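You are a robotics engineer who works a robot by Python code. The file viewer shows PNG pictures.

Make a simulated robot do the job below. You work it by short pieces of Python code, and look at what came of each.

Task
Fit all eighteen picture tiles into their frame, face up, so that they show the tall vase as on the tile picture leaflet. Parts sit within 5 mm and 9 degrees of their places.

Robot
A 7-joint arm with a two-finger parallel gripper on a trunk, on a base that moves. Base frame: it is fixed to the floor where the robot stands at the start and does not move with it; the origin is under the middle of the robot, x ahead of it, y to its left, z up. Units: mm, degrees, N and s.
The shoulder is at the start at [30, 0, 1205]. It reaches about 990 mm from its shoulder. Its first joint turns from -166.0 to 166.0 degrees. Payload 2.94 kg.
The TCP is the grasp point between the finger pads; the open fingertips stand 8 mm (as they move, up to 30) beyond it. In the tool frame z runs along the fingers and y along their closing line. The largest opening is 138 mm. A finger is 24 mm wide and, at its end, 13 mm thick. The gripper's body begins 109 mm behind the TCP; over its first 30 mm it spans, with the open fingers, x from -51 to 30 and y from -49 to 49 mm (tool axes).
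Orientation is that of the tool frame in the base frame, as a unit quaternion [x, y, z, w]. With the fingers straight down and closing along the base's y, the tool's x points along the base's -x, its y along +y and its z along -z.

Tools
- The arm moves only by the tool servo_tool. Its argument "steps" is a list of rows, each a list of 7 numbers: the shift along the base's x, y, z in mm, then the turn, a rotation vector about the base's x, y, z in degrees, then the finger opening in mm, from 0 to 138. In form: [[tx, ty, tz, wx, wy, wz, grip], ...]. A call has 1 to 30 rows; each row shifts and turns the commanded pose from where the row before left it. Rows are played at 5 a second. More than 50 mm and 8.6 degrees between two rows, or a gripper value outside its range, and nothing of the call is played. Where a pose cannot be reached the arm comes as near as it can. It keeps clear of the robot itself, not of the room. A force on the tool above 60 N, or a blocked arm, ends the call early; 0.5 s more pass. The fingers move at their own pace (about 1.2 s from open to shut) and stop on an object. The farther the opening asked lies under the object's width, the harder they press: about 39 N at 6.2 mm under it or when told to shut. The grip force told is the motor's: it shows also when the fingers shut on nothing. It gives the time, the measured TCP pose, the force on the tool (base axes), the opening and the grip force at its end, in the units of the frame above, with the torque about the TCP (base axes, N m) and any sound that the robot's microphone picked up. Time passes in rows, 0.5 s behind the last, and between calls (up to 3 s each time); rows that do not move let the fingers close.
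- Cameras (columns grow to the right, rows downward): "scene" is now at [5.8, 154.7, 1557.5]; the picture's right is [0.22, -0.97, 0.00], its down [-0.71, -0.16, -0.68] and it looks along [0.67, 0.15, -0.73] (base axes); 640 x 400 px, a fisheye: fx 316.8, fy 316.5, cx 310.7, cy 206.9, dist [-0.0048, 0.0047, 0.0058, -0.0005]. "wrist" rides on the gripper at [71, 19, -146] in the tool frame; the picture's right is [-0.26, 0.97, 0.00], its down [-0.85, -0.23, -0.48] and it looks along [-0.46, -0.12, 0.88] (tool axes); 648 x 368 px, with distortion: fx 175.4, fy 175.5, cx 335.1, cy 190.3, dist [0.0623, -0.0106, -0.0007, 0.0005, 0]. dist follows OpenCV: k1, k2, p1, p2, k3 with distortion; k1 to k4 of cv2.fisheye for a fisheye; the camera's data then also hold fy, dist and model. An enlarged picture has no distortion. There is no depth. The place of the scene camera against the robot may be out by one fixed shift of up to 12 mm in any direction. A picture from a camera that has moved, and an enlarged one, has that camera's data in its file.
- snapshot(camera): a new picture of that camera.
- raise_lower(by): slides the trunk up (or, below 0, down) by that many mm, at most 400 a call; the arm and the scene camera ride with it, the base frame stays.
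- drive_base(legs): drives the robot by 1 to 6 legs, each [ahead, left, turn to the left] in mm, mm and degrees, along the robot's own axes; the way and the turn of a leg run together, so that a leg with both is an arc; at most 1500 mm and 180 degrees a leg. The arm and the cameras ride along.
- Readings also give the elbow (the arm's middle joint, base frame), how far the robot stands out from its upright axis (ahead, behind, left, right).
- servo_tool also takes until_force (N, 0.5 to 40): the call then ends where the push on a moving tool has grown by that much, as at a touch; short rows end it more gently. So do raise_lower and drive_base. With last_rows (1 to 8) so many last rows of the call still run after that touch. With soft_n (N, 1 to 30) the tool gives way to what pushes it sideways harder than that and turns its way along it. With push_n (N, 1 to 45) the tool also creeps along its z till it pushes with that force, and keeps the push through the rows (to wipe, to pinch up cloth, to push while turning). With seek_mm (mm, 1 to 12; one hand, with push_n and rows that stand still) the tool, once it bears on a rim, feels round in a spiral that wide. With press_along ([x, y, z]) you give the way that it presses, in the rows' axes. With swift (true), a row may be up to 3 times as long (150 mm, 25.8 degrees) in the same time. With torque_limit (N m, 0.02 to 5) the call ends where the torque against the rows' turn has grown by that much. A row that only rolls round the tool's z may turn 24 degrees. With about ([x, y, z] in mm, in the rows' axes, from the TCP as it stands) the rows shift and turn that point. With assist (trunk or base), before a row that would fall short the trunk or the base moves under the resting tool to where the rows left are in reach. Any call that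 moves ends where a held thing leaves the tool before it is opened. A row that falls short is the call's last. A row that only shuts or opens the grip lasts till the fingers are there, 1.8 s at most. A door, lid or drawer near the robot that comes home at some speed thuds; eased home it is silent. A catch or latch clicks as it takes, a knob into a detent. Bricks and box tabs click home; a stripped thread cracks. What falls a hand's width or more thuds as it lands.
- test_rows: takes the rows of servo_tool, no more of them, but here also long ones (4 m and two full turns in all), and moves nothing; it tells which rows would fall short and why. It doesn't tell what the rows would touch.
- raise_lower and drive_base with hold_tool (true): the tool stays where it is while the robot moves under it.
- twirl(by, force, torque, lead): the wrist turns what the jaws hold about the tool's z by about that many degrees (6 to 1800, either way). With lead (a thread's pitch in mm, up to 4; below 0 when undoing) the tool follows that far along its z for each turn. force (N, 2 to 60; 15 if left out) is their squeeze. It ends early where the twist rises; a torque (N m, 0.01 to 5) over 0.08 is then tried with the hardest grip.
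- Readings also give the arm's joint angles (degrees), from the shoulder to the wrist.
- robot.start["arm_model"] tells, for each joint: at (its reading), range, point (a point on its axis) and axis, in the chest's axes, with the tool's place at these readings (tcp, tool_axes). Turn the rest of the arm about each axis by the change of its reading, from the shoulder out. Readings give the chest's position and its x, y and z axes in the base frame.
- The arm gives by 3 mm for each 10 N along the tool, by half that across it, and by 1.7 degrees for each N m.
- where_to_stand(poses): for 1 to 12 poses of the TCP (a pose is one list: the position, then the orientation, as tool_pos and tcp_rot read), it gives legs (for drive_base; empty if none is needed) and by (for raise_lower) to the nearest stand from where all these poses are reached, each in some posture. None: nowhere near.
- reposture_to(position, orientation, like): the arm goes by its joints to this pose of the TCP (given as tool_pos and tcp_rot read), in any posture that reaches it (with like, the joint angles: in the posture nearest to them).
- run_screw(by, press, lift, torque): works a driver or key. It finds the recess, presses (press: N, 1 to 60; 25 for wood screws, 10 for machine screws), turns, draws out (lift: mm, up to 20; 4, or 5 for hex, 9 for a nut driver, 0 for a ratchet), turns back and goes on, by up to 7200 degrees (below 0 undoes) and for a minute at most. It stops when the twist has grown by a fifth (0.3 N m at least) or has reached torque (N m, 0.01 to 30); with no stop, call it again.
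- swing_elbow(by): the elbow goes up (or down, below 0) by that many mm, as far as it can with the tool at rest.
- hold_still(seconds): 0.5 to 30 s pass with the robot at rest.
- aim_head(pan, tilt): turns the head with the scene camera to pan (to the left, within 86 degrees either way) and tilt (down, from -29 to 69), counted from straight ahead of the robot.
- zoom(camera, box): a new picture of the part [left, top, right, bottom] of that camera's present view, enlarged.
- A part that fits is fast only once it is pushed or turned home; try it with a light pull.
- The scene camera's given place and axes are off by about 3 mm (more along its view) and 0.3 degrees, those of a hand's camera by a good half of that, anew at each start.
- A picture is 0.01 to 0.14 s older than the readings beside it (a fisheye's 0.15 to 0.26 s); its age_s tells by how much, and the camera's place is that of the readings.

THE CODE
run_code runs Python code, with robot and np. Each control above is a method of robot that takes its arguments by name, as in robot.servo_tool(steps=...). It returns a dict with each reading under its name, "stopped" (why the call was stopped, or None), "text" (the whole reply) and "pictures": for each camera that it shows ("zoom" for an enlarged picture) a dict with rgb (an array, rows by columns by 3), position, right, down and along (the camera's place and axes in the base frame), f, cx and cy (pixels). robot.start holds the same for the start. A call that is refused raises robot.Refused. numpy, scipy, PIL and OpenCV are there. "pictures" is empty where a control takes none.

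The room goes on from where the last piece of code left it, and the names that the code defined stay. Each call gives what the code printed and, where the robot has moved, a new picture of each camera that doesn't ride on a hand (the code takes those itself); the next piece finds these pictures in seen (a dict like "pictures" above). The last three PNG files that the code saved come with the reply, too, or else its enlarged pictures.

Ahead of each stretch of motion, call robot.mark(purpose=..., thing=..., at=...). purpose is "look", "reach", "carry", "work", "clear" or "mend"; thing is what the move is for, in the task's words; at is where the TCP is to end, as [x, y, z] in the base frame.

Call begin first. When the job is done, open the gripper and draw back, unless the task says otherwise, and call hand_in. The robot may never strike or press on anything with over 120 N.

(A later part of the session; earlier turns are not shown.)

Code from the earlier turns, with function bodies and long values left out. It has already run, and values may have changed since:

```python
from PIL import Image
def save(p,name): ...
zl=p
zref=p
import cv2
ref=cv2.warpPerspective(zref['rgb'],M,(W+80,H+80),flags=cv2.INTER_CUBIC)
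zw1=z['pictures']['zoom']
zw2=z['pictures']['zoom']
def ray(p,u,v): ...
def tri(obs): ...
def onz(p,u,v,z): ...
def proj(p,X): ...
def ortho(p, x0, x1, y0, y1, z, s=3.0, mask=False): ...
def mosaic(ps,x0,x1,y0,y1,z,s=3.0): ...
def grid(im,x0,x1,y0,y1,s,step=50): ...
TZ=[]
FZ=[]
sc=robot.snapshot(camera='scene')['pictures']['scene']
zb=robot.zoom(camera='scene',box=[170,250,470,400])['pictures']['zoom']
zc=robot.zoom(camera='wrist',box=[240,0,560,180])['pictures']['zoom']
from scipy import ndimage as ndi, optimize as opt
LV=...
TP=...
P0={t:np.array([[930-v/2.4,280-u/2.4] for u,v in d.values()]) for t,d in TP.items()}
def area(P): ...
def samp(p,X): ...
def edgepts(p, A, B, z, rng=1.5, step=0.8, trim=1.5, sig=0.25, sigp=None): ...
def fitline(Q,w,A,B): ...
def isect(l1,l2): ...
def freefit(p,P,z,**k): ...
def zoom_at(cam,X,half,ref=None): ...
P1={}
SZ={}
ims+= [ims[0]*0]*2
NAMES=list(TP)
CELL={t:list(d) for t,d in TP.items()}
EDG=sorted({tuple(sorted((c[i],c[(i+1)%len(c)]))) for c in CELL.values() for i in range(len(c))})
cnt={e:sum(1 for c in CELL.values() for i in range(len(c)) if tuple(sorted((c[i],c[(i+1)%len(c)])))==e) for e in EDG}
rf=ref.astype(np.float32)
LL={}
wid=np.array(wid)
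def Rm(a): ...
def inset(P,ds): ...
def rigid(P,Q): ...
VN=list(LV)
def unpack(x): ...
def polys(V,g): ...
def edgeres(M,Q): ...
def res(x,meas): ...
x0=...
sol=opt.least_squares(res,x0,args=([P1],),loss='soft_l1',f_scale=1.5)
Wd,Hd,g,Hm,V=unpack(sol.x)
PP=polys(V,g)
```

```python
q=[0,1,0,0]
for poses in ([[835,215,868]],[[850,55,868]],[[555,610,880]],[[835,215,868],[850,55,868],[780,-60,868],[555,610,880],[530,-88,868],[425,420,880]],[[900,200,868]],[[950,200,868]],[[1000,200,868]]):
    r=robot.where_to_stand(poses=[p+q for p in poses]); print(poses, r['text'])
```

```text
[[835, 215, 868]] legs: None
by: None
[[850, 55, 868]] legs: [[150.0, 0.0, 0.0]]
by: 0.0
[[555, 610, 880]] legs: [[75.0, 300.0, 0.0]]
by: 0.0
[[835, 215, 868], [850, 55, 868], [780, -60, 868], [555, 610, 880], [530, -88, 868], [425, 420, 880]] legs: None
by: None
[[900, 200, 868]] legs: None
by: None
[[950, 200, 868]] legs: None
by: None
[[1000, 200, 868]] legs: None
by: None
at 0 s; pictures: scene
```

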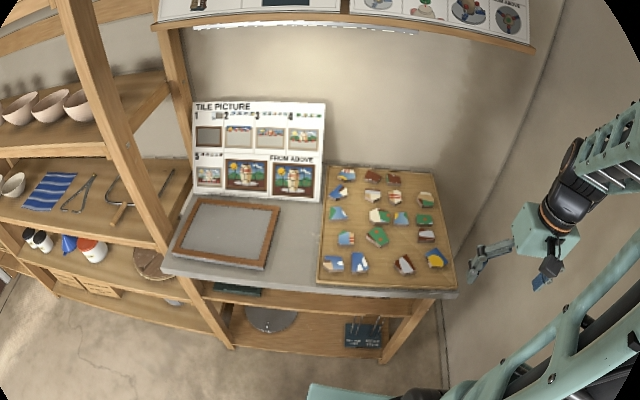

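```python
w0=robot.snapshot(camera='wrist')['pictures']['wrist']
A7=np.radians(7.2); U=np.array([np.cos(A7),np.sin(A7),0]); Vv=np.array([-np.sin(A7),np.cos(A7),0])
def uv(X): X=np.asarray(X); return np.array([X@U,X@Vv,X[2]]).round(0)
za=robot.zoom(camera='wrist',box=[270,160,400,290])['pictures']['zoom']; save(za,'a.png')
zb=robot.zoom(camera='wrist',box=[480,190,648,368])['pictures']['zoom']; save(zb,'b.png')
zc=robot.zoom(camera='scene',box=[90,100,240,300])['pictures']['zoom']; save(zc,'c.png')
print(uv(onz(w0,330,204,0)), uv(onz(w0,350,199,0)))
```

```text
[ 953. -512.    0.] [ 970. -340.    0.]
at 0 s; pictures: a.png, b.png, c.png
```

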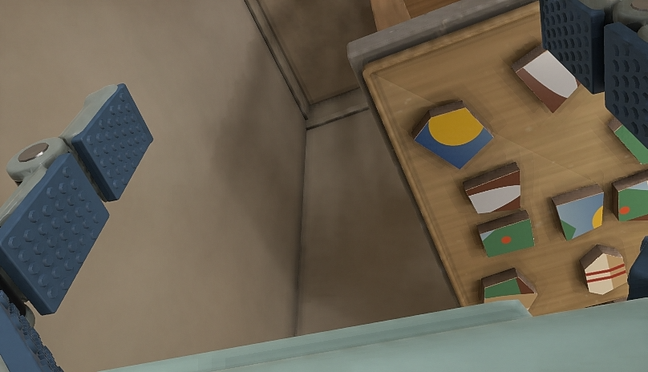

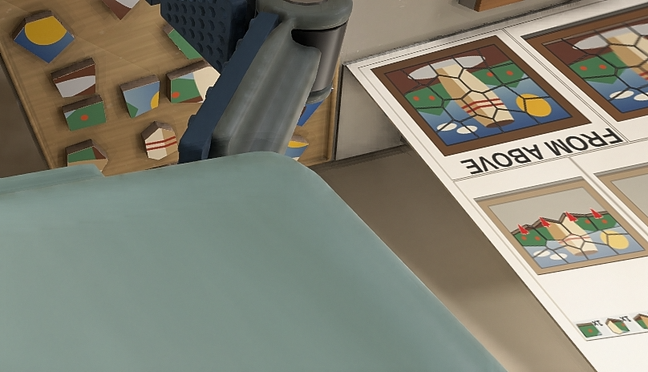

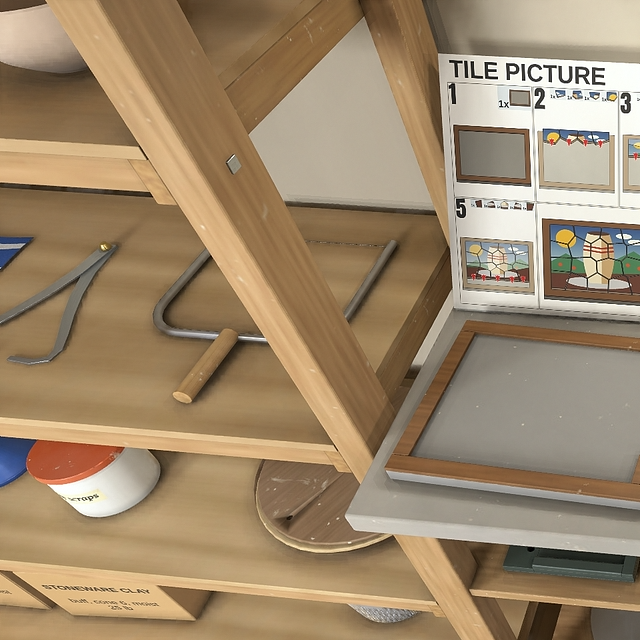

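```python
from scipy.spatial.transform import Rotation as Rot
for a,b in (((zb,344,66),(zref,516,499)),((zb,440,157),(zref,485,216)),((zb,536,276),(zl,574,246))):
    X,e=tri([a,b]);print(X,uv(X),e)
print('table corner by wrist',uv(onz(zw1,167,215,835)),uv(onz(zw2,590,3,835)))
cur=np.array([318,-155.8,1101.9])
for t,P,yaw in (('2b',[833,215,868],0),('4a',[850,53,868],0),('4a',[850,53,868],90),('4a',[850,53,868],-90),('4e',[845,127,868],-60),('3c',[779,-61,868],0),('1a place',[555,610,885],0),('1a place',[555,610,885],90),('1d',[485,128,868],0)):
    d=np.array(P)-[133,70,0]-cur
    r=robot.test_rows(steps=[[*d,0,0,yaw,60]]);print(t,yaw,r['text'])
```

```text
[687.3 282.  839.6] [717. 194. 840.] [0.3, 0.3]
[745.1 308.9 940.8] [778. 213. 941.] [0.4, 0.4]
[ 798.6  310.8 1038. ] [ 831.  208. 1038.] [0.5, 0.5]
table corner by wrist [ 400. -214.  835.] [413. 371. 835.]
2b 0 every row is in reach
4a 0 every row is in reach
4a 90 every row is in reach
4a -90 every row is in reach
4e -60 every row is in reach
3c 0 every row is in reach
1a place 0 every row is in reach
1a place 90 every row is in reach
1d 0 every row is in reach
at 0 s; pictures: scene
```

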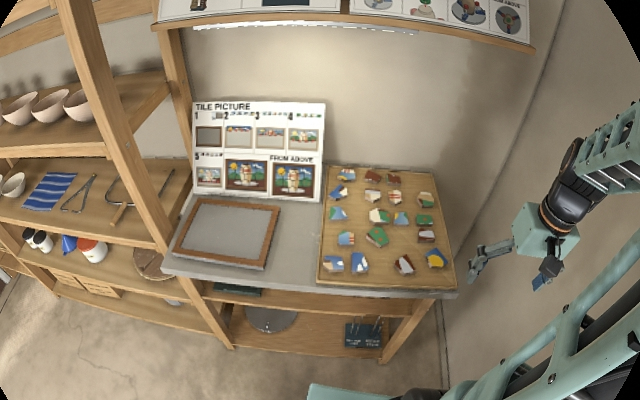

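```python
robot.mark(purpose='reach',thing='picture tiles',at=[450,-86,1102])
r=robot.drive_base(legs=[[131,70,0]]); print(r['text'])
```

```text
clock: 1.6
tool_pos: [446.6, -86.2, 1101.6]
tcp_rot: [0.001, 1.0, 0.0, 0.0]
ft_force: [0.1, -0.2, -0.5]
ft_torque: [0.01, 0.02, -0.03]
width: 138.2
grip_force: 0.1
joint angles: [-0.2, -0.4, -28.5, 128.8, -0.3, 51.5, -28.1]
elbow: [191.1, 54.7, 1564.5]
trunk travel left (down, up): [-425.0, 29.0]
robot x, y, heading: [129.6, 67.4, -0.2]
stands out: [370.0, 283.0, 283.0, 283.0]
chest position: [129.3, 68.9, 1204.6]
chest axes: [[1.0, -0.0017, -0.0004], [0.0017, 1.0, -0.0001], [0.0004, 0.0001, 1.0]]
head pan, tilt: [12.9, 46.8]
at 2 s; pictures: scene
```

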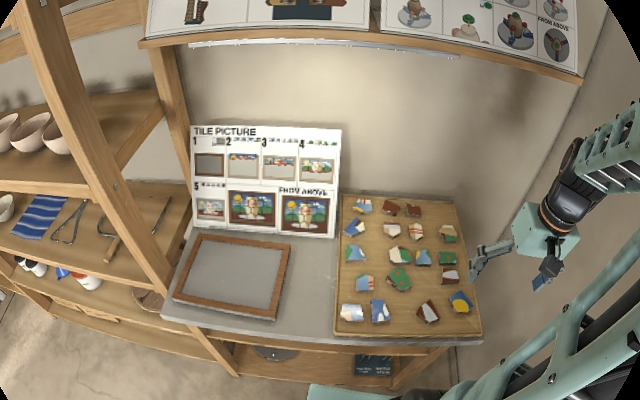

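```python
sc2=robot.snapshot(camera='scene')['pictures']['scene']; w1=robot.snapshot(camera='wrist')['pictures']['wrist']
print({k:v for k,v in sc2.items() if k!='rgb'}); print({k:v for k,v in w1.items() if k!='rgb'})
Image.fromarray(cv2.resize(w1['rgb'],None,fx=2,fy=2,interpolation=cv2.INTER_CUBIC)).save('a.png')
def fitpose(p,M,pose,z,rngs=(3,1.5,.8),skip=(),fitz=False,verbose=False):
    # M polygon (local), pose (x,y,theta rad). returns pose, z, rms, share of inliers
    pose=np.array(pose,float)
    for rng in rngs:
        P=M@Rm(pose[2]).T+pose[:2];D=[]
        for i in range(len(P)):
            if i in skip: continue
            A,B=P[i],P[(i+1)%len(P)];Q,w,n=edgepts(p,A,B,z,rng=rng,sigp=rng)
            if len(Q): D.append((i,Q,np.clip(w/40,0,1)))
        C=np.array(p['position'],float)
        def f(x):
            P=M@Rm(x[2]).T+x[:2];r=[];k=((z+x[3]-C[2])/(z-C[2])) if fitz else 1
            for i,Q,w in D:
                A,B=P[i],P[(i+1)%len(P)];t=(B-A)/np.linalg.norm(B-A);n=np.array([t[1],-t[0]]);r.append(w*((C[:2]+(Q-C[:2])*k-A)@n))
            return np.r_[np.concatenate(r),.01*x[3]]
        s=opt.least_squares(f,np.r_[pose,0],loss='cauchy',f_scale=max(.15,rng*.2),x_scale=[1,1,.03,1]);pose=s.x[:3]
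        if fitz: z=z+s.x[3]
    w=np.concatenate([d[2] for d in D]);r=s.fun[:-1][w>.3]/w[w>.3]
    return pose,z,np.sqrt(np.mean(np.clip(r,-.5,.5)**2)),(np.abs(r)<.3).sum()/len(w)
def centroid(P):
    c=P[:,0]*np.roll(P[:,1],-1)-P[:,1]*np.roll(P[:,0],-1);return ((P+np.roll(P,-1,0))*c[:,None]).sum(0)/(3*c.sum())
CEN={t:centroid(PP[t]) for t in NAMES}; MOD={t:PP[t]-CEN[t] for t in NAMES}
SP1={};SP2={};SZ2={}
for t in NAMES:
    th,tr=rigid(MOD[t],P1[t]); SP1[t]=fitpose(SZ[t],MOD[t],[*tr,th],845,rngs=(.8,.6))[0]
    SZ2[t]=zoom_at('scene',[*tr,845],26,sc2)
    po,_,rms,inl=fitpose(SZ2[t],MOD[t],SP1[t],845,rngs=(4,2.5,1.5,.8)); SP2[t]=po
    X,e=tri([(SZ[t],*proj(SZ[t],[*SP1[t][:2],845])),(SZ2[t],*proj(SZ2[t],[*po[:2],845]))])
    print(t,(po-SP1[t])[:2].round(1),np.degrees(po[2]-SP1[t][2]).round(1),rms.round(2),inl.round(2),X,e)
FZ2=[zoom_at('scene',[x,y,855],30,sc2) for x in (440,570) for y in (410,520,630)]
im=mosaic(FZ2,360,660,350,690,855,3.2); Image.fromarray(grid(im,360,660,350,690,3.2)).save('b.png')
```

```text
{'position': array([ 135.6,  224.4, 1557.5]), 'right': array([ 0.2221, -0.975 ,  0.    ]), 'down': array([-0.7115, -0.1621, -0.6837]), 'along': array([ 0.6666,  0.1518, -0.7297]), 'f': 316.8, 'cx': 310.7, 'cy': 206.9, 'fy': 316.5, 'dist': array([-0.0048,  0.0047,  0.0058, -0.0005]), 'model': 'fisheye', 'age_s': 0.219}
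{'position': array([ 376.7,  -65.3, 1247.9]), 'right': array([ 2.633e-01,  9.647e-01, -4.000e-04]), 'down': array([ 0.8485, -0.2314,  0.476 ]), 'along': array([ 0.459 , -0.1257, -0.8795]), 'f': 175.4, 'cx': 335.1, 'cy': 190.3, 'fy': 175.5, 'dist': array([ 0.0623, -0.0106, -0.0007,  0.0005,  0.    ]), 'model': 'radial', 'age_s': 0.035}
1a [-3.9 -1.8] 0.2 0.15 0.91 [527.5 -80.6 865.5] [0.1, 0.1]
1b [-4.7 -2. ] -0.0 0.14 0.98 [717.1 226.3 868.6] [0.2, 0.2]
1c [-4.  -2.1] -0.0 0.08 1.0 [456.4 197.2 866.8] [0.0, 0.0]
1d [-4.1 -1.9] 0.2 0.17 0.9 [472.  132.8 866.6] [0.1, 0.1]
2a [-4.3 -1.7] 0.3 0.12 0.99 [651.3  26.2 866.4] [0.2, 0.2]
2b [-5.  -1.9] -0.0 0.13 0.97 [805.6 212.8 869. ] [0.3, 0.3]
2c [-4.4 -1.7] 0.0 0.13 0.96 [741.5  49.  866.6] [0.2, 0.2]
2d [ 1.5 -1.1] 0.2 0.18 0.62 [563.1 177.7 843.2] [0.8, 0.8]
2e [-4.1 -1.6] 0.3 0.24 0.76 [629.3 217.7 865.2] [0.2, 0.2]
3a [-4.1 -1.6] -0.0 0.11 1.0 [664.1 -45.9 865.5] [0.2, 0.2]
3b [-4.2 -1.8] 0.1 0.1 0.99 [647.4  91.6 866.7] [0.1, 0.1]
3c [-4.3 -1.4] 0.3 0.18 0.86 [755.2 -53.9 865.5] [0.3, 0.3]
3d [-4.2 -1.9] 0.2 0.17 0.99 [570.8  90.1 866.6] [0.1, 0.1]
4a [-4.7 -1.6] 0.3 0.2 0.84 [823.7  57.8 867. ] [0.3, 0.3]
4b [-4.  -1.6] 0.4 0.19 0.78 [604.4 -50.6 865.2] [0.2, 0.2]
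4c [-4.5 -1.7] 0.2 0.12 0.98 [734.4 121.  867.1] [0.2, 0.2]
4d [-3.9 -1.8] -0.0 0.14 0.95 [489.4   8.8 865.6] [0.1, 0.1]
4e [-4.9 -1.7] -0.0 0.18 0.88 [818.8 129.  867.9] [0.3, 0.3]
at 2 s; pictures: a.png, b.png
```

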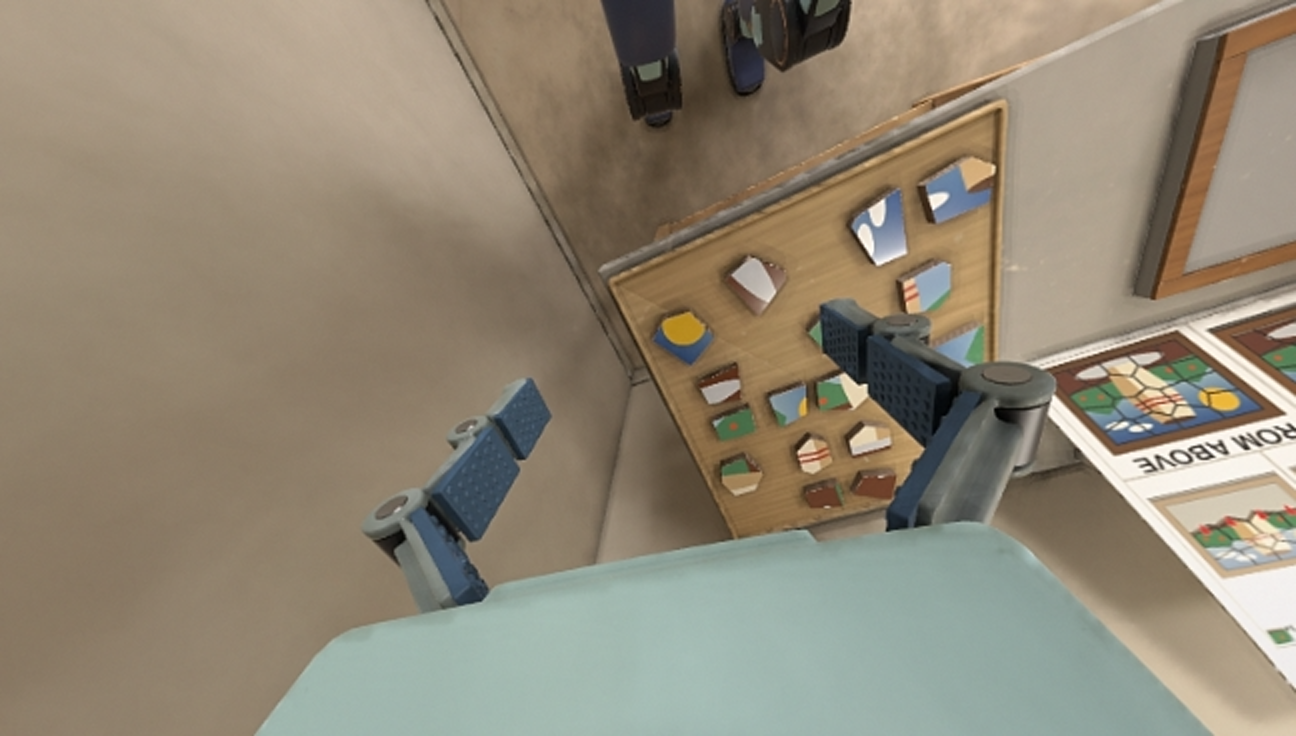

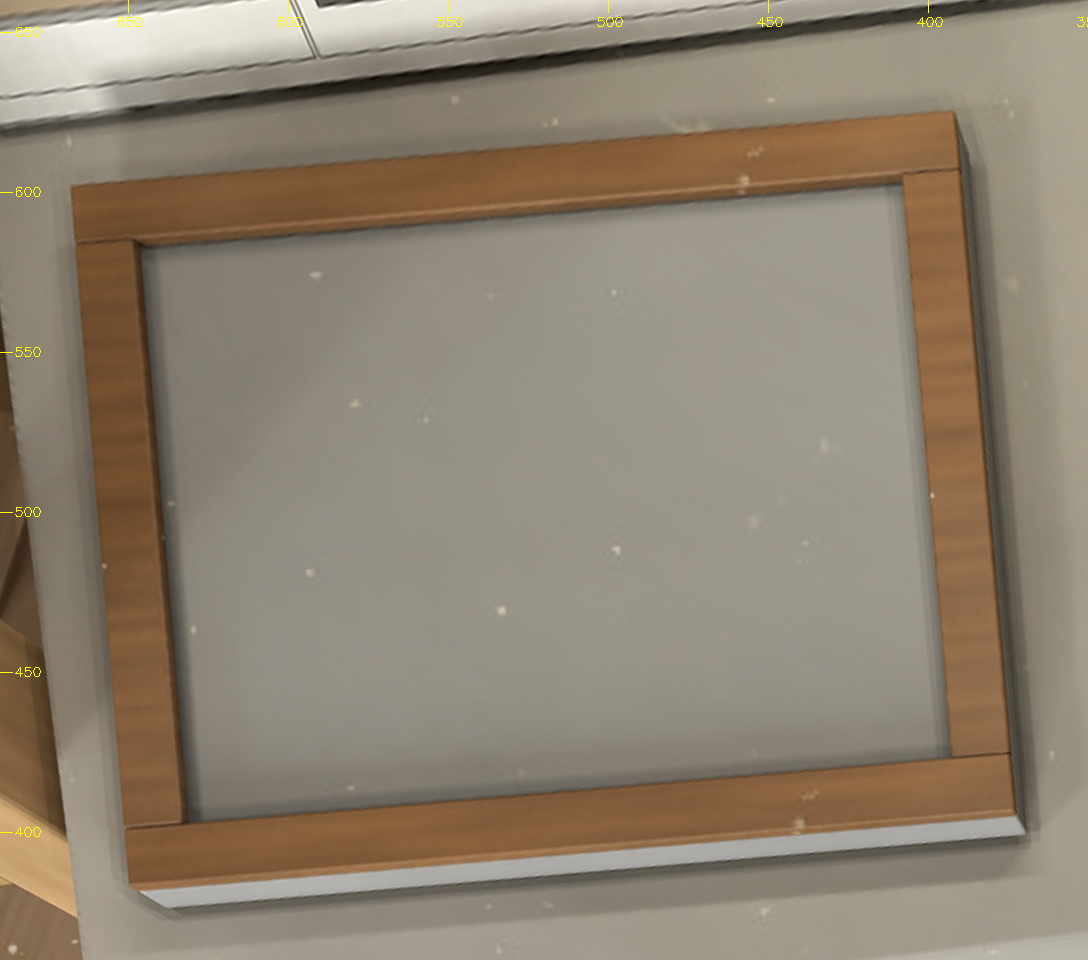

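```python
wa=robot.zoom(camera='wrist',box=[315,120,465,260])['pictures']['zoom']; wb=robot.zoom(camera='wrist',box=[400,55,520,175])['pictures']['zoom']
print(wa['f'],wb['f'])
ims=[]
for p in (za,wa,sc2):
    ims.append(grid(mosaic([p] if p is not sc2 else list(SZ2.values()),430,860,-130,150,855,1.7),430,860,-130,150,1.7))
Image.fromarray(np.hstack(ims)).save('a.png'); save(wb,'b.png')
```

```text
471.4 564.1
at 2 s; pictures: a.png, b.png
```

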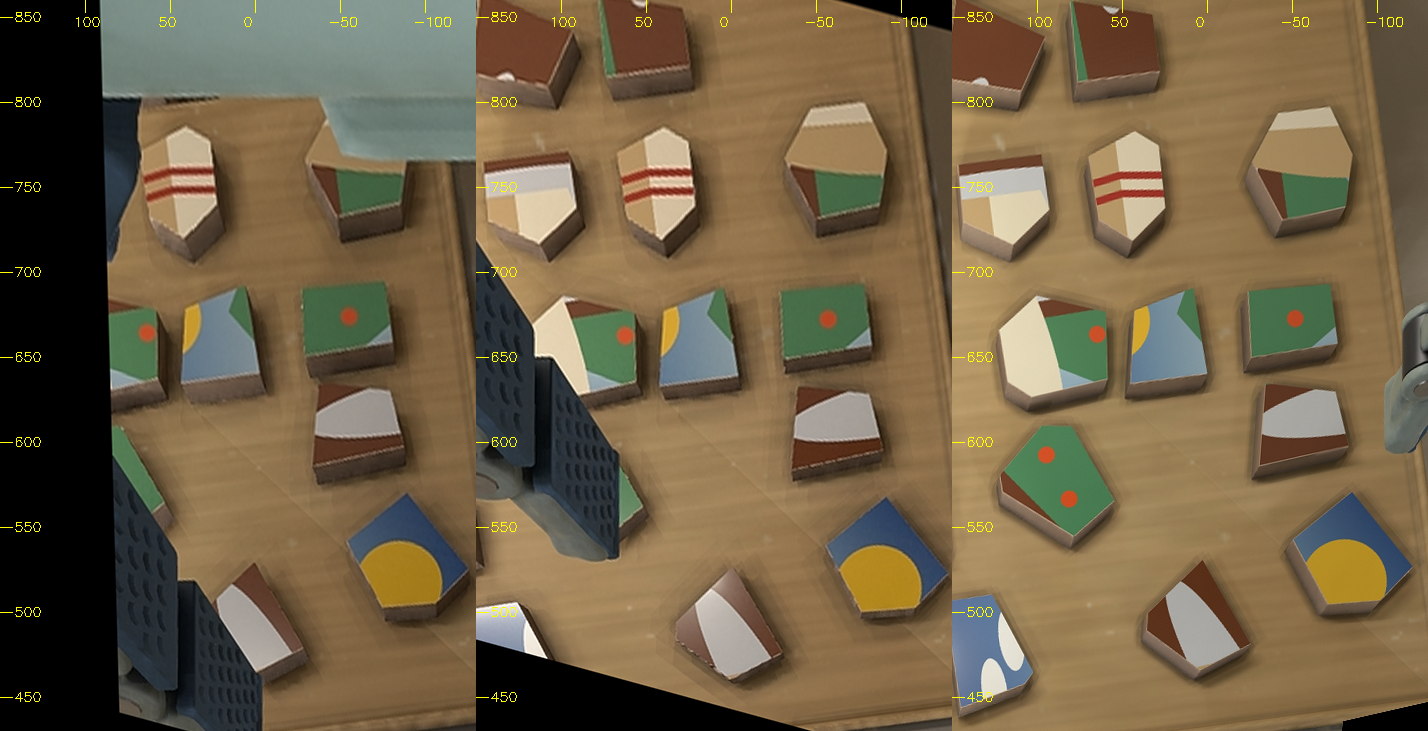

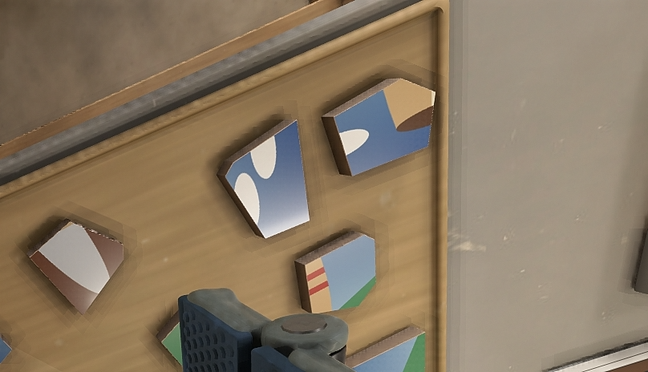

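```python
from matplotlib.path import Path as MPath
```

```text
Traceback (most recent call last):
  File "code16", line 2, in <module>
    from matplotlib.path import Path as MPath
ModuleNotFoundError: No module named 'matplotlib'
at 2 s; pictures: none, as the robot has not moved
```

```python
def sdist(P,X):
    # signed distance-like (max of half planes; negative inside) for a convex polygon
    sg=np.sign(area(P));E=np.roll(P,-1,0)-P;N=sg*np.c_[E[:,1],-E[:,0]]/np.linalg.norm(E,axis=1)[:,None]
    return (X@N.T-(P*N).sum(1)).max(-1)
def place(M,po): return M@Rm(po[2]).T+np.asarray(po[:2])
def w3(Q,z): return np.concatenate([Q,np.full(Q.shape[:-1]+(1,),float(z))],-1)
TEX={}
for t in NAMES:
    M=MOD[t];G=np.stack(np.meshgrid(np.arange(-45,45,2.5),np.arange(-45,45,2.5)),-1).reshape(-1,2);G=G[sdist(M,G)<-1.8]
    E=[];sg=np.sign(area(M));Nn=[]
    for i in range(len(M)):
        A,B=M[i],M[(i+1)%len(M)];L=np.linalg.norm(B-A);tt=(B-A)/L;n=sg*np.array([tt[1],-tt[0]])
        for s in np.arange(1.5,L-1,1.5):E.append(A+s*tt);Nn.append(n)
    E=np.array(E);Nn=np.array(Nn);G=np.r_[G,E-1.6*Nn]
    TEX[t]=dict(G=G,C=samp(SZ[t],w3(place(G,SP1[t]),845)),E=E,N=Nn)
def coarse(p,t,po,z,R=8,dth=(0,),sc_=1.,st=.7):
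    T=TEX[t];c=po[:2];s=2.;h=50+R
    im,m=ortho(p,c[0]-h,c[0]+h,c[1]-h,c[1]+h,z,s,True);im=cv2.GaussianBlur(im.astype(np.float32),(0,0),.8)
    def get(Q):
        r=np.clip(((c[0]+h-Q[...,0])*s).astype(int),0,im.shape[0]-1);k=np.clip(((c[1]+h-Q[...,1])*s).astype(int),0,im.shape[1]-1);return im[r,k]
    D=np.stack(np.meshgrid(np.arange(-R,R+.01,st),np.arange(-R,R+.01,st)),-1).reshape(-1,1,2);best=(-1e9,None)
    for d in dth:
        q=[*c,po[2]+np.radians(d)]
        C=get(place(T['G']*sc_,q)[None]+D);gain=C.sum(1,keepdims=True)/T['C'].sum(0)
        gm=gain.mean(2,keepdims=True);gain=np.clip(gain/gm,.85,1.15)*np.clip(gm,.5,1.6)
        col=np.minimum(np.abs(C-gain*T['C']).mean(2),50).mean(1)
        e=np.minimum(np.linalg.norm(get(place(T['E']*sc_+.8*T['N'],q)[None]+D)-get(place(T['E']*sc_-.8*T['N'],q)[None]+D),axis=2),50).mean(1)
        S=e*.5-col;k=S.argmax()
        if S[k]>best[0]:best=(S[k],np.array([*(c+D[k,0]),q[2]]))
    return best[1],best[0]
OBS=[]  # (view id, picture, key, corner pixels)
def addobs(vid,p,t,po,z,M,key=None):
    OBS.append((vid,{k:v for k,v in p.items() if k not in('rgb','f32')},key or t,proj(p,w3(place(M,po),z))))
for t in NAMES:
    addobs('s1',SZ[t],t,SP1[t],845,MOD[t])
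    po,s=coarse(SZ2[t],t,SP1[t],845);po,z,rms,inl=fitpose(SZ2[t],MOD[t],po,845,rngs=(1.2,.8));SP2[t]=po;addobs('s2',SZ2[t],t,po,845,MOD[t])
for vid,p,ts in (('w0',za,['1a','4b','3a','2a','2c']),('w1',wa,['1a','4b','3a','2a','2c','3c','4d','4a']),('w1',wb,['1d','1c','2d']),('w0',zw2,['1c'])):
    for t in ts:
        c=onz(SZ2[t],*proj(SZ2[t],[*SP2[t][:2],845]),855)
        po,s=coarse(p,t,np.r_[c[:2],SP2[t][2]],855,R=11,sc_=.98);po,z,rms,inl=fitpose(p,MOD[t]*.98,po,855,rngs=(1.5,1.))
        print(vid,t,(po[:2]-c[:2]).round(1),np.degrees(po[2]-SP2[t][2]).round(1),round(s,1),rms.round(2),inl.round(2)); addobs(vid,p,t,po,855,MOD[t]*.98)
def corr(p,dp,dr,wrist,ep=np.zeros(3),er=np.zeros(3)):
    Rc=np.c_[p['right'],p['down'],p['along']];q=dict(p)
    u,_,vt=np.linalg.svd(Rc);Rc=u@vt
    q['position']=np.array(p['position'])+(Rc@dp if wrist else dp)+ep
    R2=Rot.from_rotvec(np.radians(er)).as_matrix()@Rc@Rot.from_rotvec(np.radians(dr)).as_matrix()
    q['right'],q['down'],q['along']=R2.T;return q
def BA():
    vids=sorted({o[0] for o in OBS});n=len(NAMES)
    def f(x):
        z,k=x[:2];r=[x[2:5]/8,x[5:8]/.3,x[8:11]/1.5,x[11:14]/.17];ve=x[14:14+6*len(vids)].reshape(-1,6);tp=x[14+6*len(vids):].reshape(-1,3)
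        r+=[ve[:,:3].ravel()/.5,ve[:,3:].ravel()/.06]
        for vid,p,t,px in OBS:
            e=ve[vids.index(vid)];w=vid[0]=='w'
            q=corr(p,x[8:11] if w else x[2:5],x[11:14] if w else x[5:8],w,e[:3],e[3:]);X=w3(place(MOD[t]*k,tp[NAMES.index(t)]),z)
            d=(X[0]-q['position'])@q['along'];r.append(((proj(q,X)-px)*d/p['f']/.4).ravel())
        return np.concatenate(r)
    x=np.r_[855,.98,np.zeros(12+6*len(vids)),np.array([SP2[t] for t in NAMES]).ravel()]
    s=opt.least_squares(f,x,loss='soft_l1',x_scale='jac');sd=np.sqrt(np.diag(np.linalg.inv(s.jac.T@s.jac)))
    print('z,k',s.x[:2].round(4),sd[:2].round(4),'scene',s.x[2:8].round(2),'wrist',s.x[8:14].round(2),'rms',np.sqrt(np.mean(s.fun**2)));print(vids,s.x[14:14+6*len(vids)].reshape(-1,6).round(2))
    return s.x,dict(zip(NAMES,s.x[14+6*len(vids):].reshape(-1,3)))
xb,TRAY=BA()
```

```text
w0 1a [-1.1 -3.3] -0.3 16.2 0.37 0.46
w0 4b [ 0.1 -3.3] -0.2 18.0 0.26 0.69
w0 3a [ 0.7 -3.8] 0.8 14.1 0.32 0.52
w0 2a [ 1.8 -2.4] -0.3 18.0 0.29 0.64
w0 2c [ 2.5 -2.2] 0.8 15.9 0.32 0.58
w1 1a [-3.9 -5.1] -0.9 15.7 0.39 0.36
w1 4b [-2.2 -5.1] -0.1 17.2 0.33 0.56
w1 3a [-1.  -5.1] 0.3 15.2 0.33 0.51
w1 2a [ 0.2 -3.3] -0.8 17.5 0.33 0.56
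w1 2c [ 2.1 -3.1] -0.3 17.7 0.35 0.46
w1 3c [ 2.1 -4.8] -0.6 19.2 0.33 0.5
w1 4d [-10.3  -8. ] 0.5 -12.7 0.29 0.4
w1 4a [ 3.7 -2.8] -0.2 15.2 0.27 0.68
w1 1d [-6.6 -0.7] 0.4 -8.0 0.27 0.48
w1 1c [-6.   1.9] 0.1 7.0 0.34 0.45
w1 2d [-3.  -0.3] 0.4 10.0 0.31 0.43
w0 1c [-3.8  2.6] -1.3 13.1 0.3 0.52
z,k [869.6566   0.9671] [2.5851 0.0054] scene [-5.51 -8.11  1.6   0.21  0.11 -0.05] wrist [ 0.24  0.07  0.09 -0.13  0.05  0.05] rms 1.6687309080532144
['s1', 's2', 'w0', 'w1'] [[ 0.51  0.11 -0.26 -0.01  0.03  0.01]
 [-0.56 -0.13  0.27  0.01 -0.05 -0.01]
 [ 0.13  0.12 -0.06  0.03 -0.13  0.01]
 [-0.11 -0.1   0.05 -0.02  0.05 -0.01]]
at 2 s; pictures: none, as the robot has not moved
```

```python
OBS=[o for o in OBS if o[0][0]=='s']
ims=[]
for vid,p,ts in (('w0',za,['1a','4b','3a','2a','2c']),('w1',wa,['1a','4b','3a','2a','2c','3c','4d','4a']),('w1',wb,['1d','1c','2d']),('w0',zw2,['1c'])):
    for t in ts:
        z0=xb[0];k=xb[1]
        po,z,rms,inl=fitpose(p,MOD[t]*k,TRAY[t],z0,rngs=(2.,1.5,1.,1.),fitz=True)
        print(vid,t,(po[:2]-TRAY[t][:2]).round(1),np.degrees(po[2]-TRAY[t][2]).round(1),round(z,1),rms.round(2),inl.round(2)); 
        if inl>.6: addobs(vid,p,t,po,z,MOD[t]*k)
        c=po[:2];im=ortho(p,c[0]-48,c[0]+48,c[1]-48,c[1]+48,z,3).copy()
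        for q in place(MOD[t]*k,po): cv2.circle(im,(int((c[1]+48-q[1])*3*16)-8,int((c[0]+48-q[0])*3*16)-8),32,(255,0,255),-1,cv2.LINE_AA,4)
        ims.append(im[:286,:286])
ims+= [ims[0]*0]*3
Image.fromarray(np.vstack([np.hstack(ims[i*5:i*5+5]) for i in range(4)])).save('a.png')
xb,TRAY=BA()
```

```text
w0 1a [-3.  -1.2] 0.3 869.6 0.13 0.97
w0 4b [-0.6 -0.7] -0.0 866.9 0.15 0.89
w0 3a [-0.8 -0.8] -0.8 867.9 0.26 0.57
w0 2a [-0.  -0.5] 0.2 867.4 0.22 0.54
w0 2c [-6.8 -2.5] 1.4 872.1 0.27 0.49
w1 1a [-1.6 -0.4] 0.8 872.6 0.21 0.82
w1 4b [ 0.1 -0.4] 0.2 868.5 0.17 0.88
w1 3a [-1.3 -0.4] 0.1 870.4 0.13 0.98
w1 2a [-5.4 -1.4] 0.3 875.3 0.14 0.95
w1 2c [-2.4 -0.5] -0.1 870.8 0.19 0.87
w1 3c [-6.3 -0.2] 0.1 874.2 0.23 0.78
w1 4d [-1.3 -1.2] 0.6 873.8 0.21 0.85
w1 4a [0.7 0.1] 0.0 868.0 0.21 0.8
w1 1d [-1.3 -2.1] -0.1 872.8 0.16 0.96
w1 1c [-1.4 -3.3] 0.1 873.8 0.15 0.93
w1 2d [-2.9 -2.5] 0.6 873.5 0.12 0.98
w0 1c [-4.7 -4.6] 0.1 872.3 0.13 0.96
z,k [866.4007   0.98  ] [2.4259 0.0046] scene [-6.7  -6.45  5.41  0.07  0.1  -0.05] wrist [ 0.21  0.03  0.19 -0.08 -0.01  0.07] rms 0.28854038582902863
['s1', 's2', 'w0', 'w1'] [[ 0.02 -0.08 -0.07 -0.02  0.04  0.01]
 [-0.04  0.06  0.09  0.02 -0.04 -0.01]
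 [ 0.16 -0.04  0.32  0.03 -0.02 -0.03]
 [-0.13  0.06 -0.35 -0.03  0.01  0.02]]
at 2 s; pictures: a.png
```

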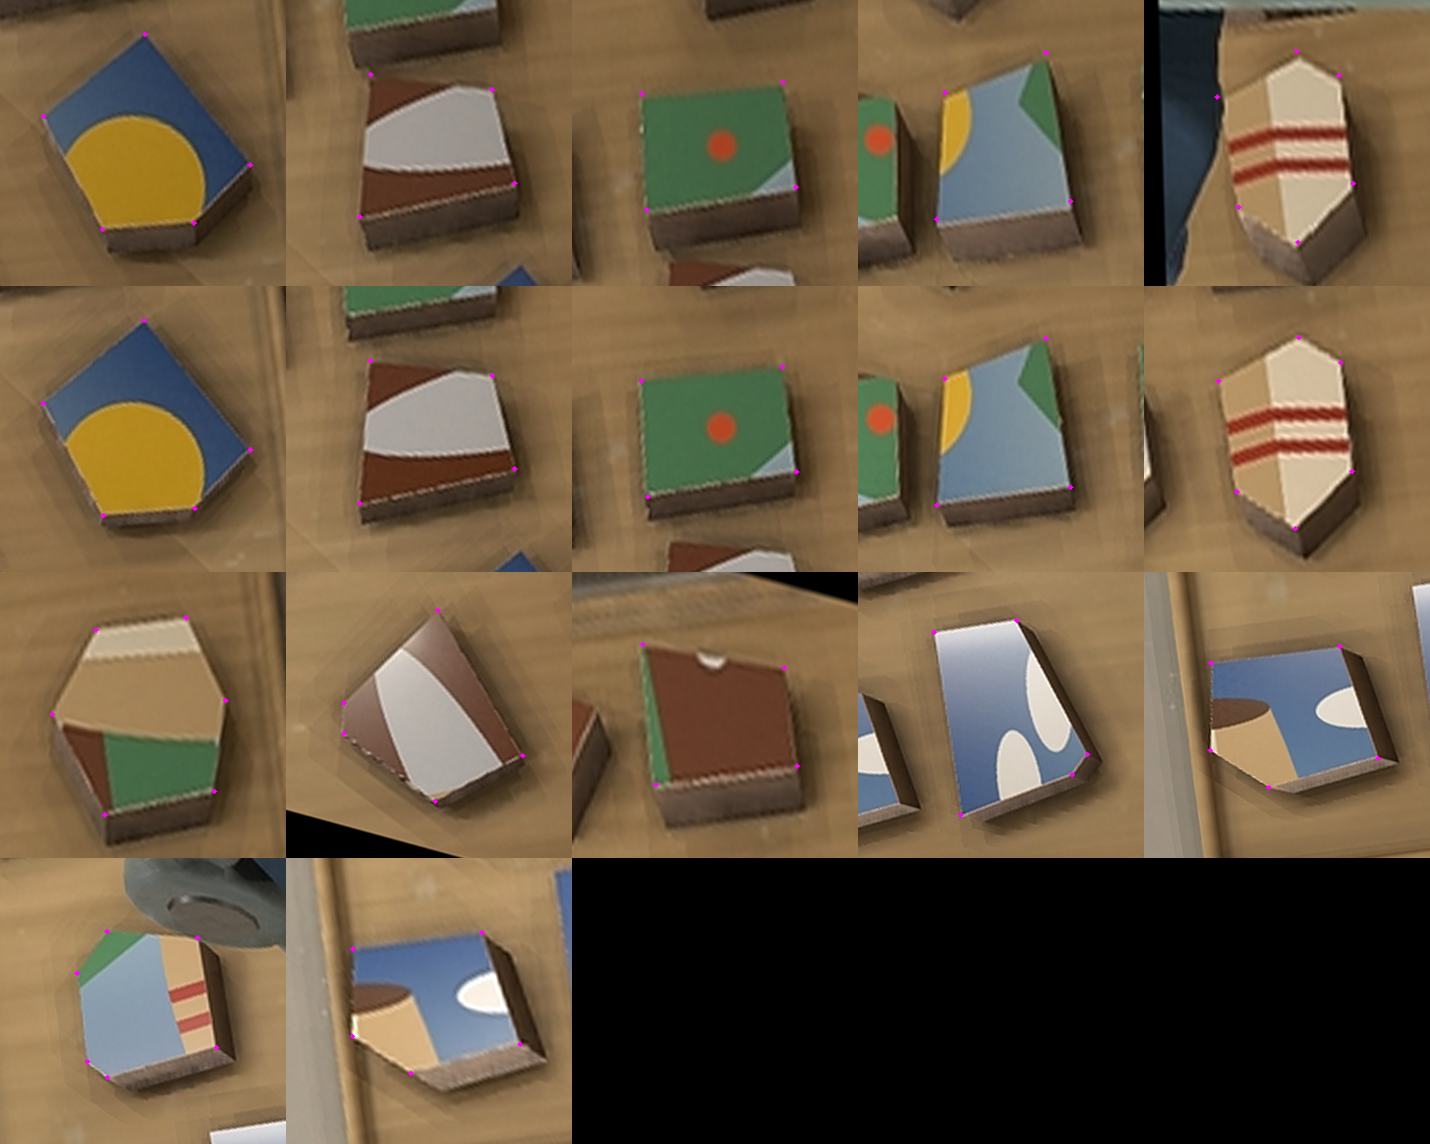

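```python
def cs(p,vid):
    vids=sorted({o[0] for o in OBS});e=xb[14:14+6*len(vids)].reshape(-1,6)[vids.index(vid)];w=vid[0]=='w'
    return corr(p,xb[8:11] if w else xb[2:5],xb[11:14] if w else xb[5:8],w,e[:3],e[3:])
F1=[cs(p,'s1') for p in FZ+TZ];F2=[cs(p,'s2') for p in FZ2+list(SZ2.values())]
def best(ps,X):
    m=[min(min(proj(p,X)),min(640-proj(p,X))) for p in ps];return ps[int(np.argmax(m))]
def stereo(x,y,hx,hy,zs=np.arange(835,895,.5)):
    p2=best(F2,[x,y,860]);out=[];o,d=ray(p2,*proj(p2,[x,y,860]));p1=best(F1,[x,y,860])
    for z in zs:
        c=o+d*(z-o[2])/d[2]
        a=[ortho(p,c[0]-hx,c[0]-hx+2*hx+1e-6,c[1]-hy,c[1]+hy+1e-6,z,3).astype(np.float32).mean(2) for p in(p1,p2)]
        a=[ndi.gaussian_filter(i,1)-ndi.gaussian_filter(i,6) for i in a]
        out.append((a[0]*a[1]).sum()/np.sqrt((a[0]**2).sum()*(a[1]**2).sum()))
    k=int(np.argmax(out));return zs[k],round(float(out[k]),2)
for n,(x,y) in dict(floor1=(462,523),floor2=(482,487),floor3=(467,586),floor4=(567,585),floor5=(527,573),rim1=(398,435),rim2=(603,451),table1=(622,542),table2=(368,443),table3=(618,514),tray1=(505,63),tray2=(490,-118),tray3=(780,117),tray4=(488,213)).items():
    print(n,stereo(x,y,8,8))
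im1=mosaic(F1,360,640,340,670,875,3);im2=mosaic(F2,360,640,340,670,875,3)
Image.fromarray(grid((im1//2+im2//2),360,640,340,670,3)).save('a.png')
```

```text
floor1 (np.float64(863.5), 0.99)
floor2 (np.float64(863.5), 0.99)
floor3 (np.float64(850.0), 0.18)
floor4 (np.float64(863.5), 0.98)
floor5 (np.float64(863.0), 0.98)
rim1 (np.float64(864.5), 0.87)
rim2 (np.float64(868.0), 0.97)
table1 (np.float64(845.0), 0.92)
table2 (np.float64(845.0), 0.99)
table3 (np.float64(868.0), 0.72)
tray1 (np.float64(853.5), 0.98)
tray2 (np.float64(852.5), 0.96)
tray3 (np.float64(854.0), 0.93)
tray4 (np.float64(857.0), 0.54)
at 2 s; pictures: a.png
```

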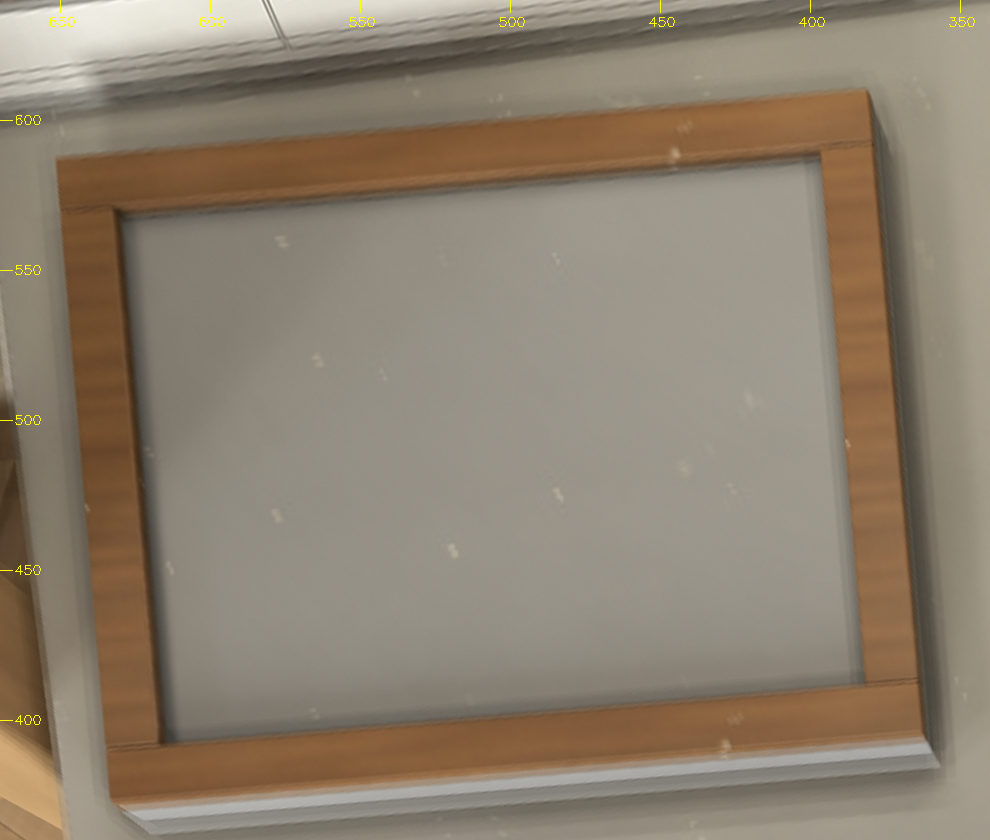

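```python
ZR=868.
def rect(h,w): return np.array([[h/2,w/2],[h/2,-w/2],[-h/2,-w/2],[-h/2,w/2]])
for vid,Fs in (('s1',F1[:6]),('s2',F2[:6])):
    for nm,M in (('inner',rect(181,239)),('outer',rect(217,275))):
        P=place(M,[492,514,np.radians(4.9)]) 
        for rng in (4,1.5):
            ls=[]
            for i in range(4):
                A,B=P[i],P[(i+1)%4];Qs=[];ws=[]
                for p in Fs:
                    Q,w,n=edgepts(p,A,B,ZR,rng=rng,step=2,trim=5);Qs.append(Q[w>3]);ws.append(w[w>3])
                ls.append(fitline(np.concatenate(Qs),np.concatenate(ws),A,B))
            P=np.array([isect(ls[i-1],ls[i]) for i in range(4)])
        E=np.roll(P,-1,0)-P
        print(vid,nm,P.mean(0).round(1),np.linalg.norm(E,axis=1).round(1),(np.degrees(np.arctan2(E[:,1],E[:,0]))%90).round(2))
ims=[]
for (x,y) in place(rect(181,239),[492,514,np.radians(4.9)]):
    p=best(F2,[x,y,868]);ims.append(ortho(p,x-25,x+25.01,y-25,y+25.01,868,7)[:350,:350])
Image.fromarray(np.hstack(ims)).save('a.png')
```

```text
s1 inner [493.2 513.1] [244.9 177.1 244.9 177. ] [4.89 4.88 4.88 4.87]
numpy/_core/fromnumeric.py:3860: RuntimeWarning: Mean of empty slice.
  return _methods._mean(a, axis=axis, dtype=dtype,
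numpy/_core/_methods.py:144: RuntimeWarning: invalid value encountered in scalar divide
  ret = ret.dtype.type(ret / rcount)
Traceback (most recent call last):
  File "code20", line 13, in <module>
    ls.append(fitline(np.concatenate(Qs),np.concatenate(ws),A,B))
              ~~~~~~~^^^^^^^^^^^^^^^^^^^^^^^^^^^^^^^^^^^^^^^^^^^
  File "code8", line 50, in fitline
    x=opt.least_squares(f,[np.median(o)]*2,loss='cauchy',f_scale=.2).x
      ~~~~~~~~~~~~~~~~~^^^^^^^^^^^^^^^^^^^^^^^^^^^^^^^^^^^^^^^^^^^^^
ValueError: Initial guess is outside of provided bounds
at 2 s; pictures: none, as the robot has not moved
```

```python
rows_=[]
for Fs in (F1,F2):
    ims=[]
    for (x,y) in place(rect(181,239),[492,514,np.radians(4.9)]):
        p=best(Fs,[x,y,868]);x=round(x/10)*10;y=round(y/10)*10;ims.append(grid(ortho(p,x-28,x+28.01,y-28,y+28.01,868,6)[:336,:336],x-28,x+28,y-28,y+28,6,10))
    rows_.append(np.hstack(ims))
Image.fromarray(np.vstack(rows_)).save('a.png')
```

```text
at 2 s; pictures: a.png
```

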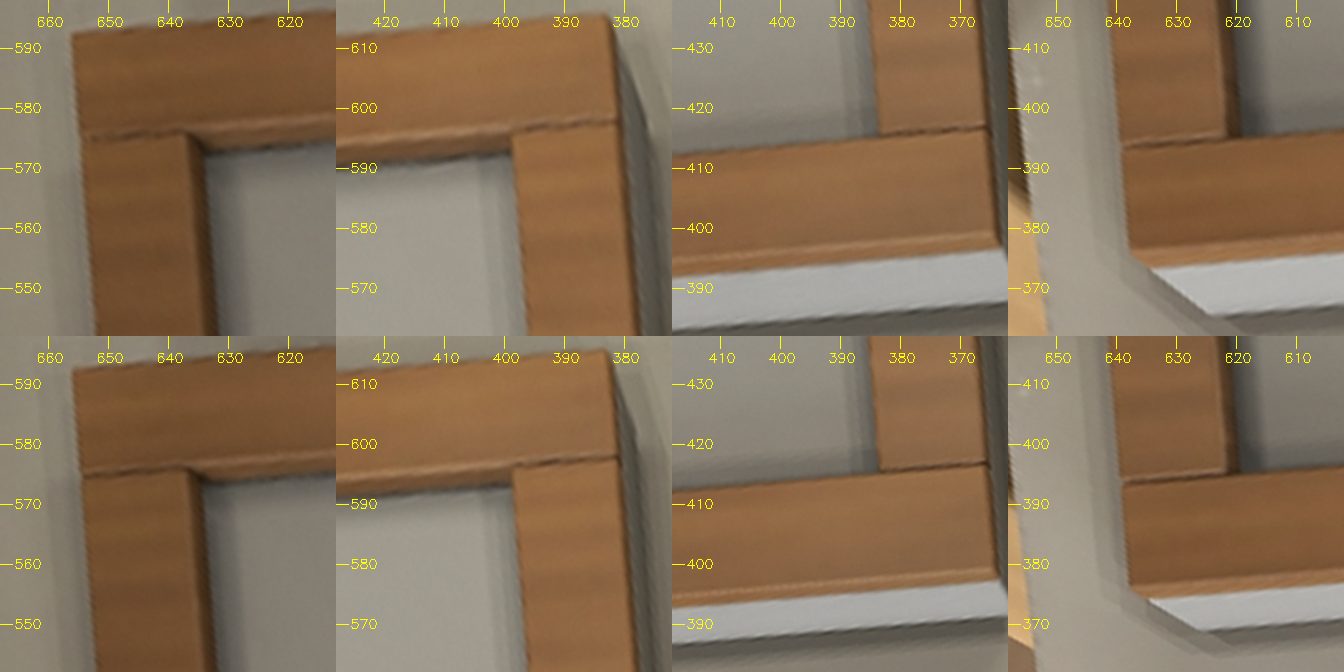

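```python
ZT=xb[0];FR=np.array([495.7,510.0,np.radians(4.9)]);FH,FW=181.3,239.2
meas=[]
for vid,S in (('s1',SZ),('s2',SZ2)):
    m={}
    for t in NAMES:
        p=cs(S[t],vid);P=place(MOD[t]*xb[1],TRAY[t]);m[t]=freefit(p,freefit(p,P,ZT,rng=1.),ZT,rng=.6)
    meas.append(m)
for Wfix in (None,239.2,238,236.5):
    f=(lambda x:res(x,meas)) if Wfix is None else (lambda x:np.r_[res(x,meas),(x[0]-Wfix)*50,(x[1]-(FH-(FW-Wfix)))*5])
    s=opt.least_squares(f,sol.x,loss='soft_l1',f_scale=1.5);print(Wfix,s.x[:3].round(2),round(s.cost,1))
    if Wfix==238: sol2=s
    if Wfix is None: sol3=s
```

```text
None [232.6  177.23   0.94] 84.7
239.2 [239.2  182.37   2.35] 109.7
238 [238.   181.37   2.08] 105.5
236.5 [236.5  180.13   1.75] 101.7
at 2 s; pictures: none, as the robot has not moved
```

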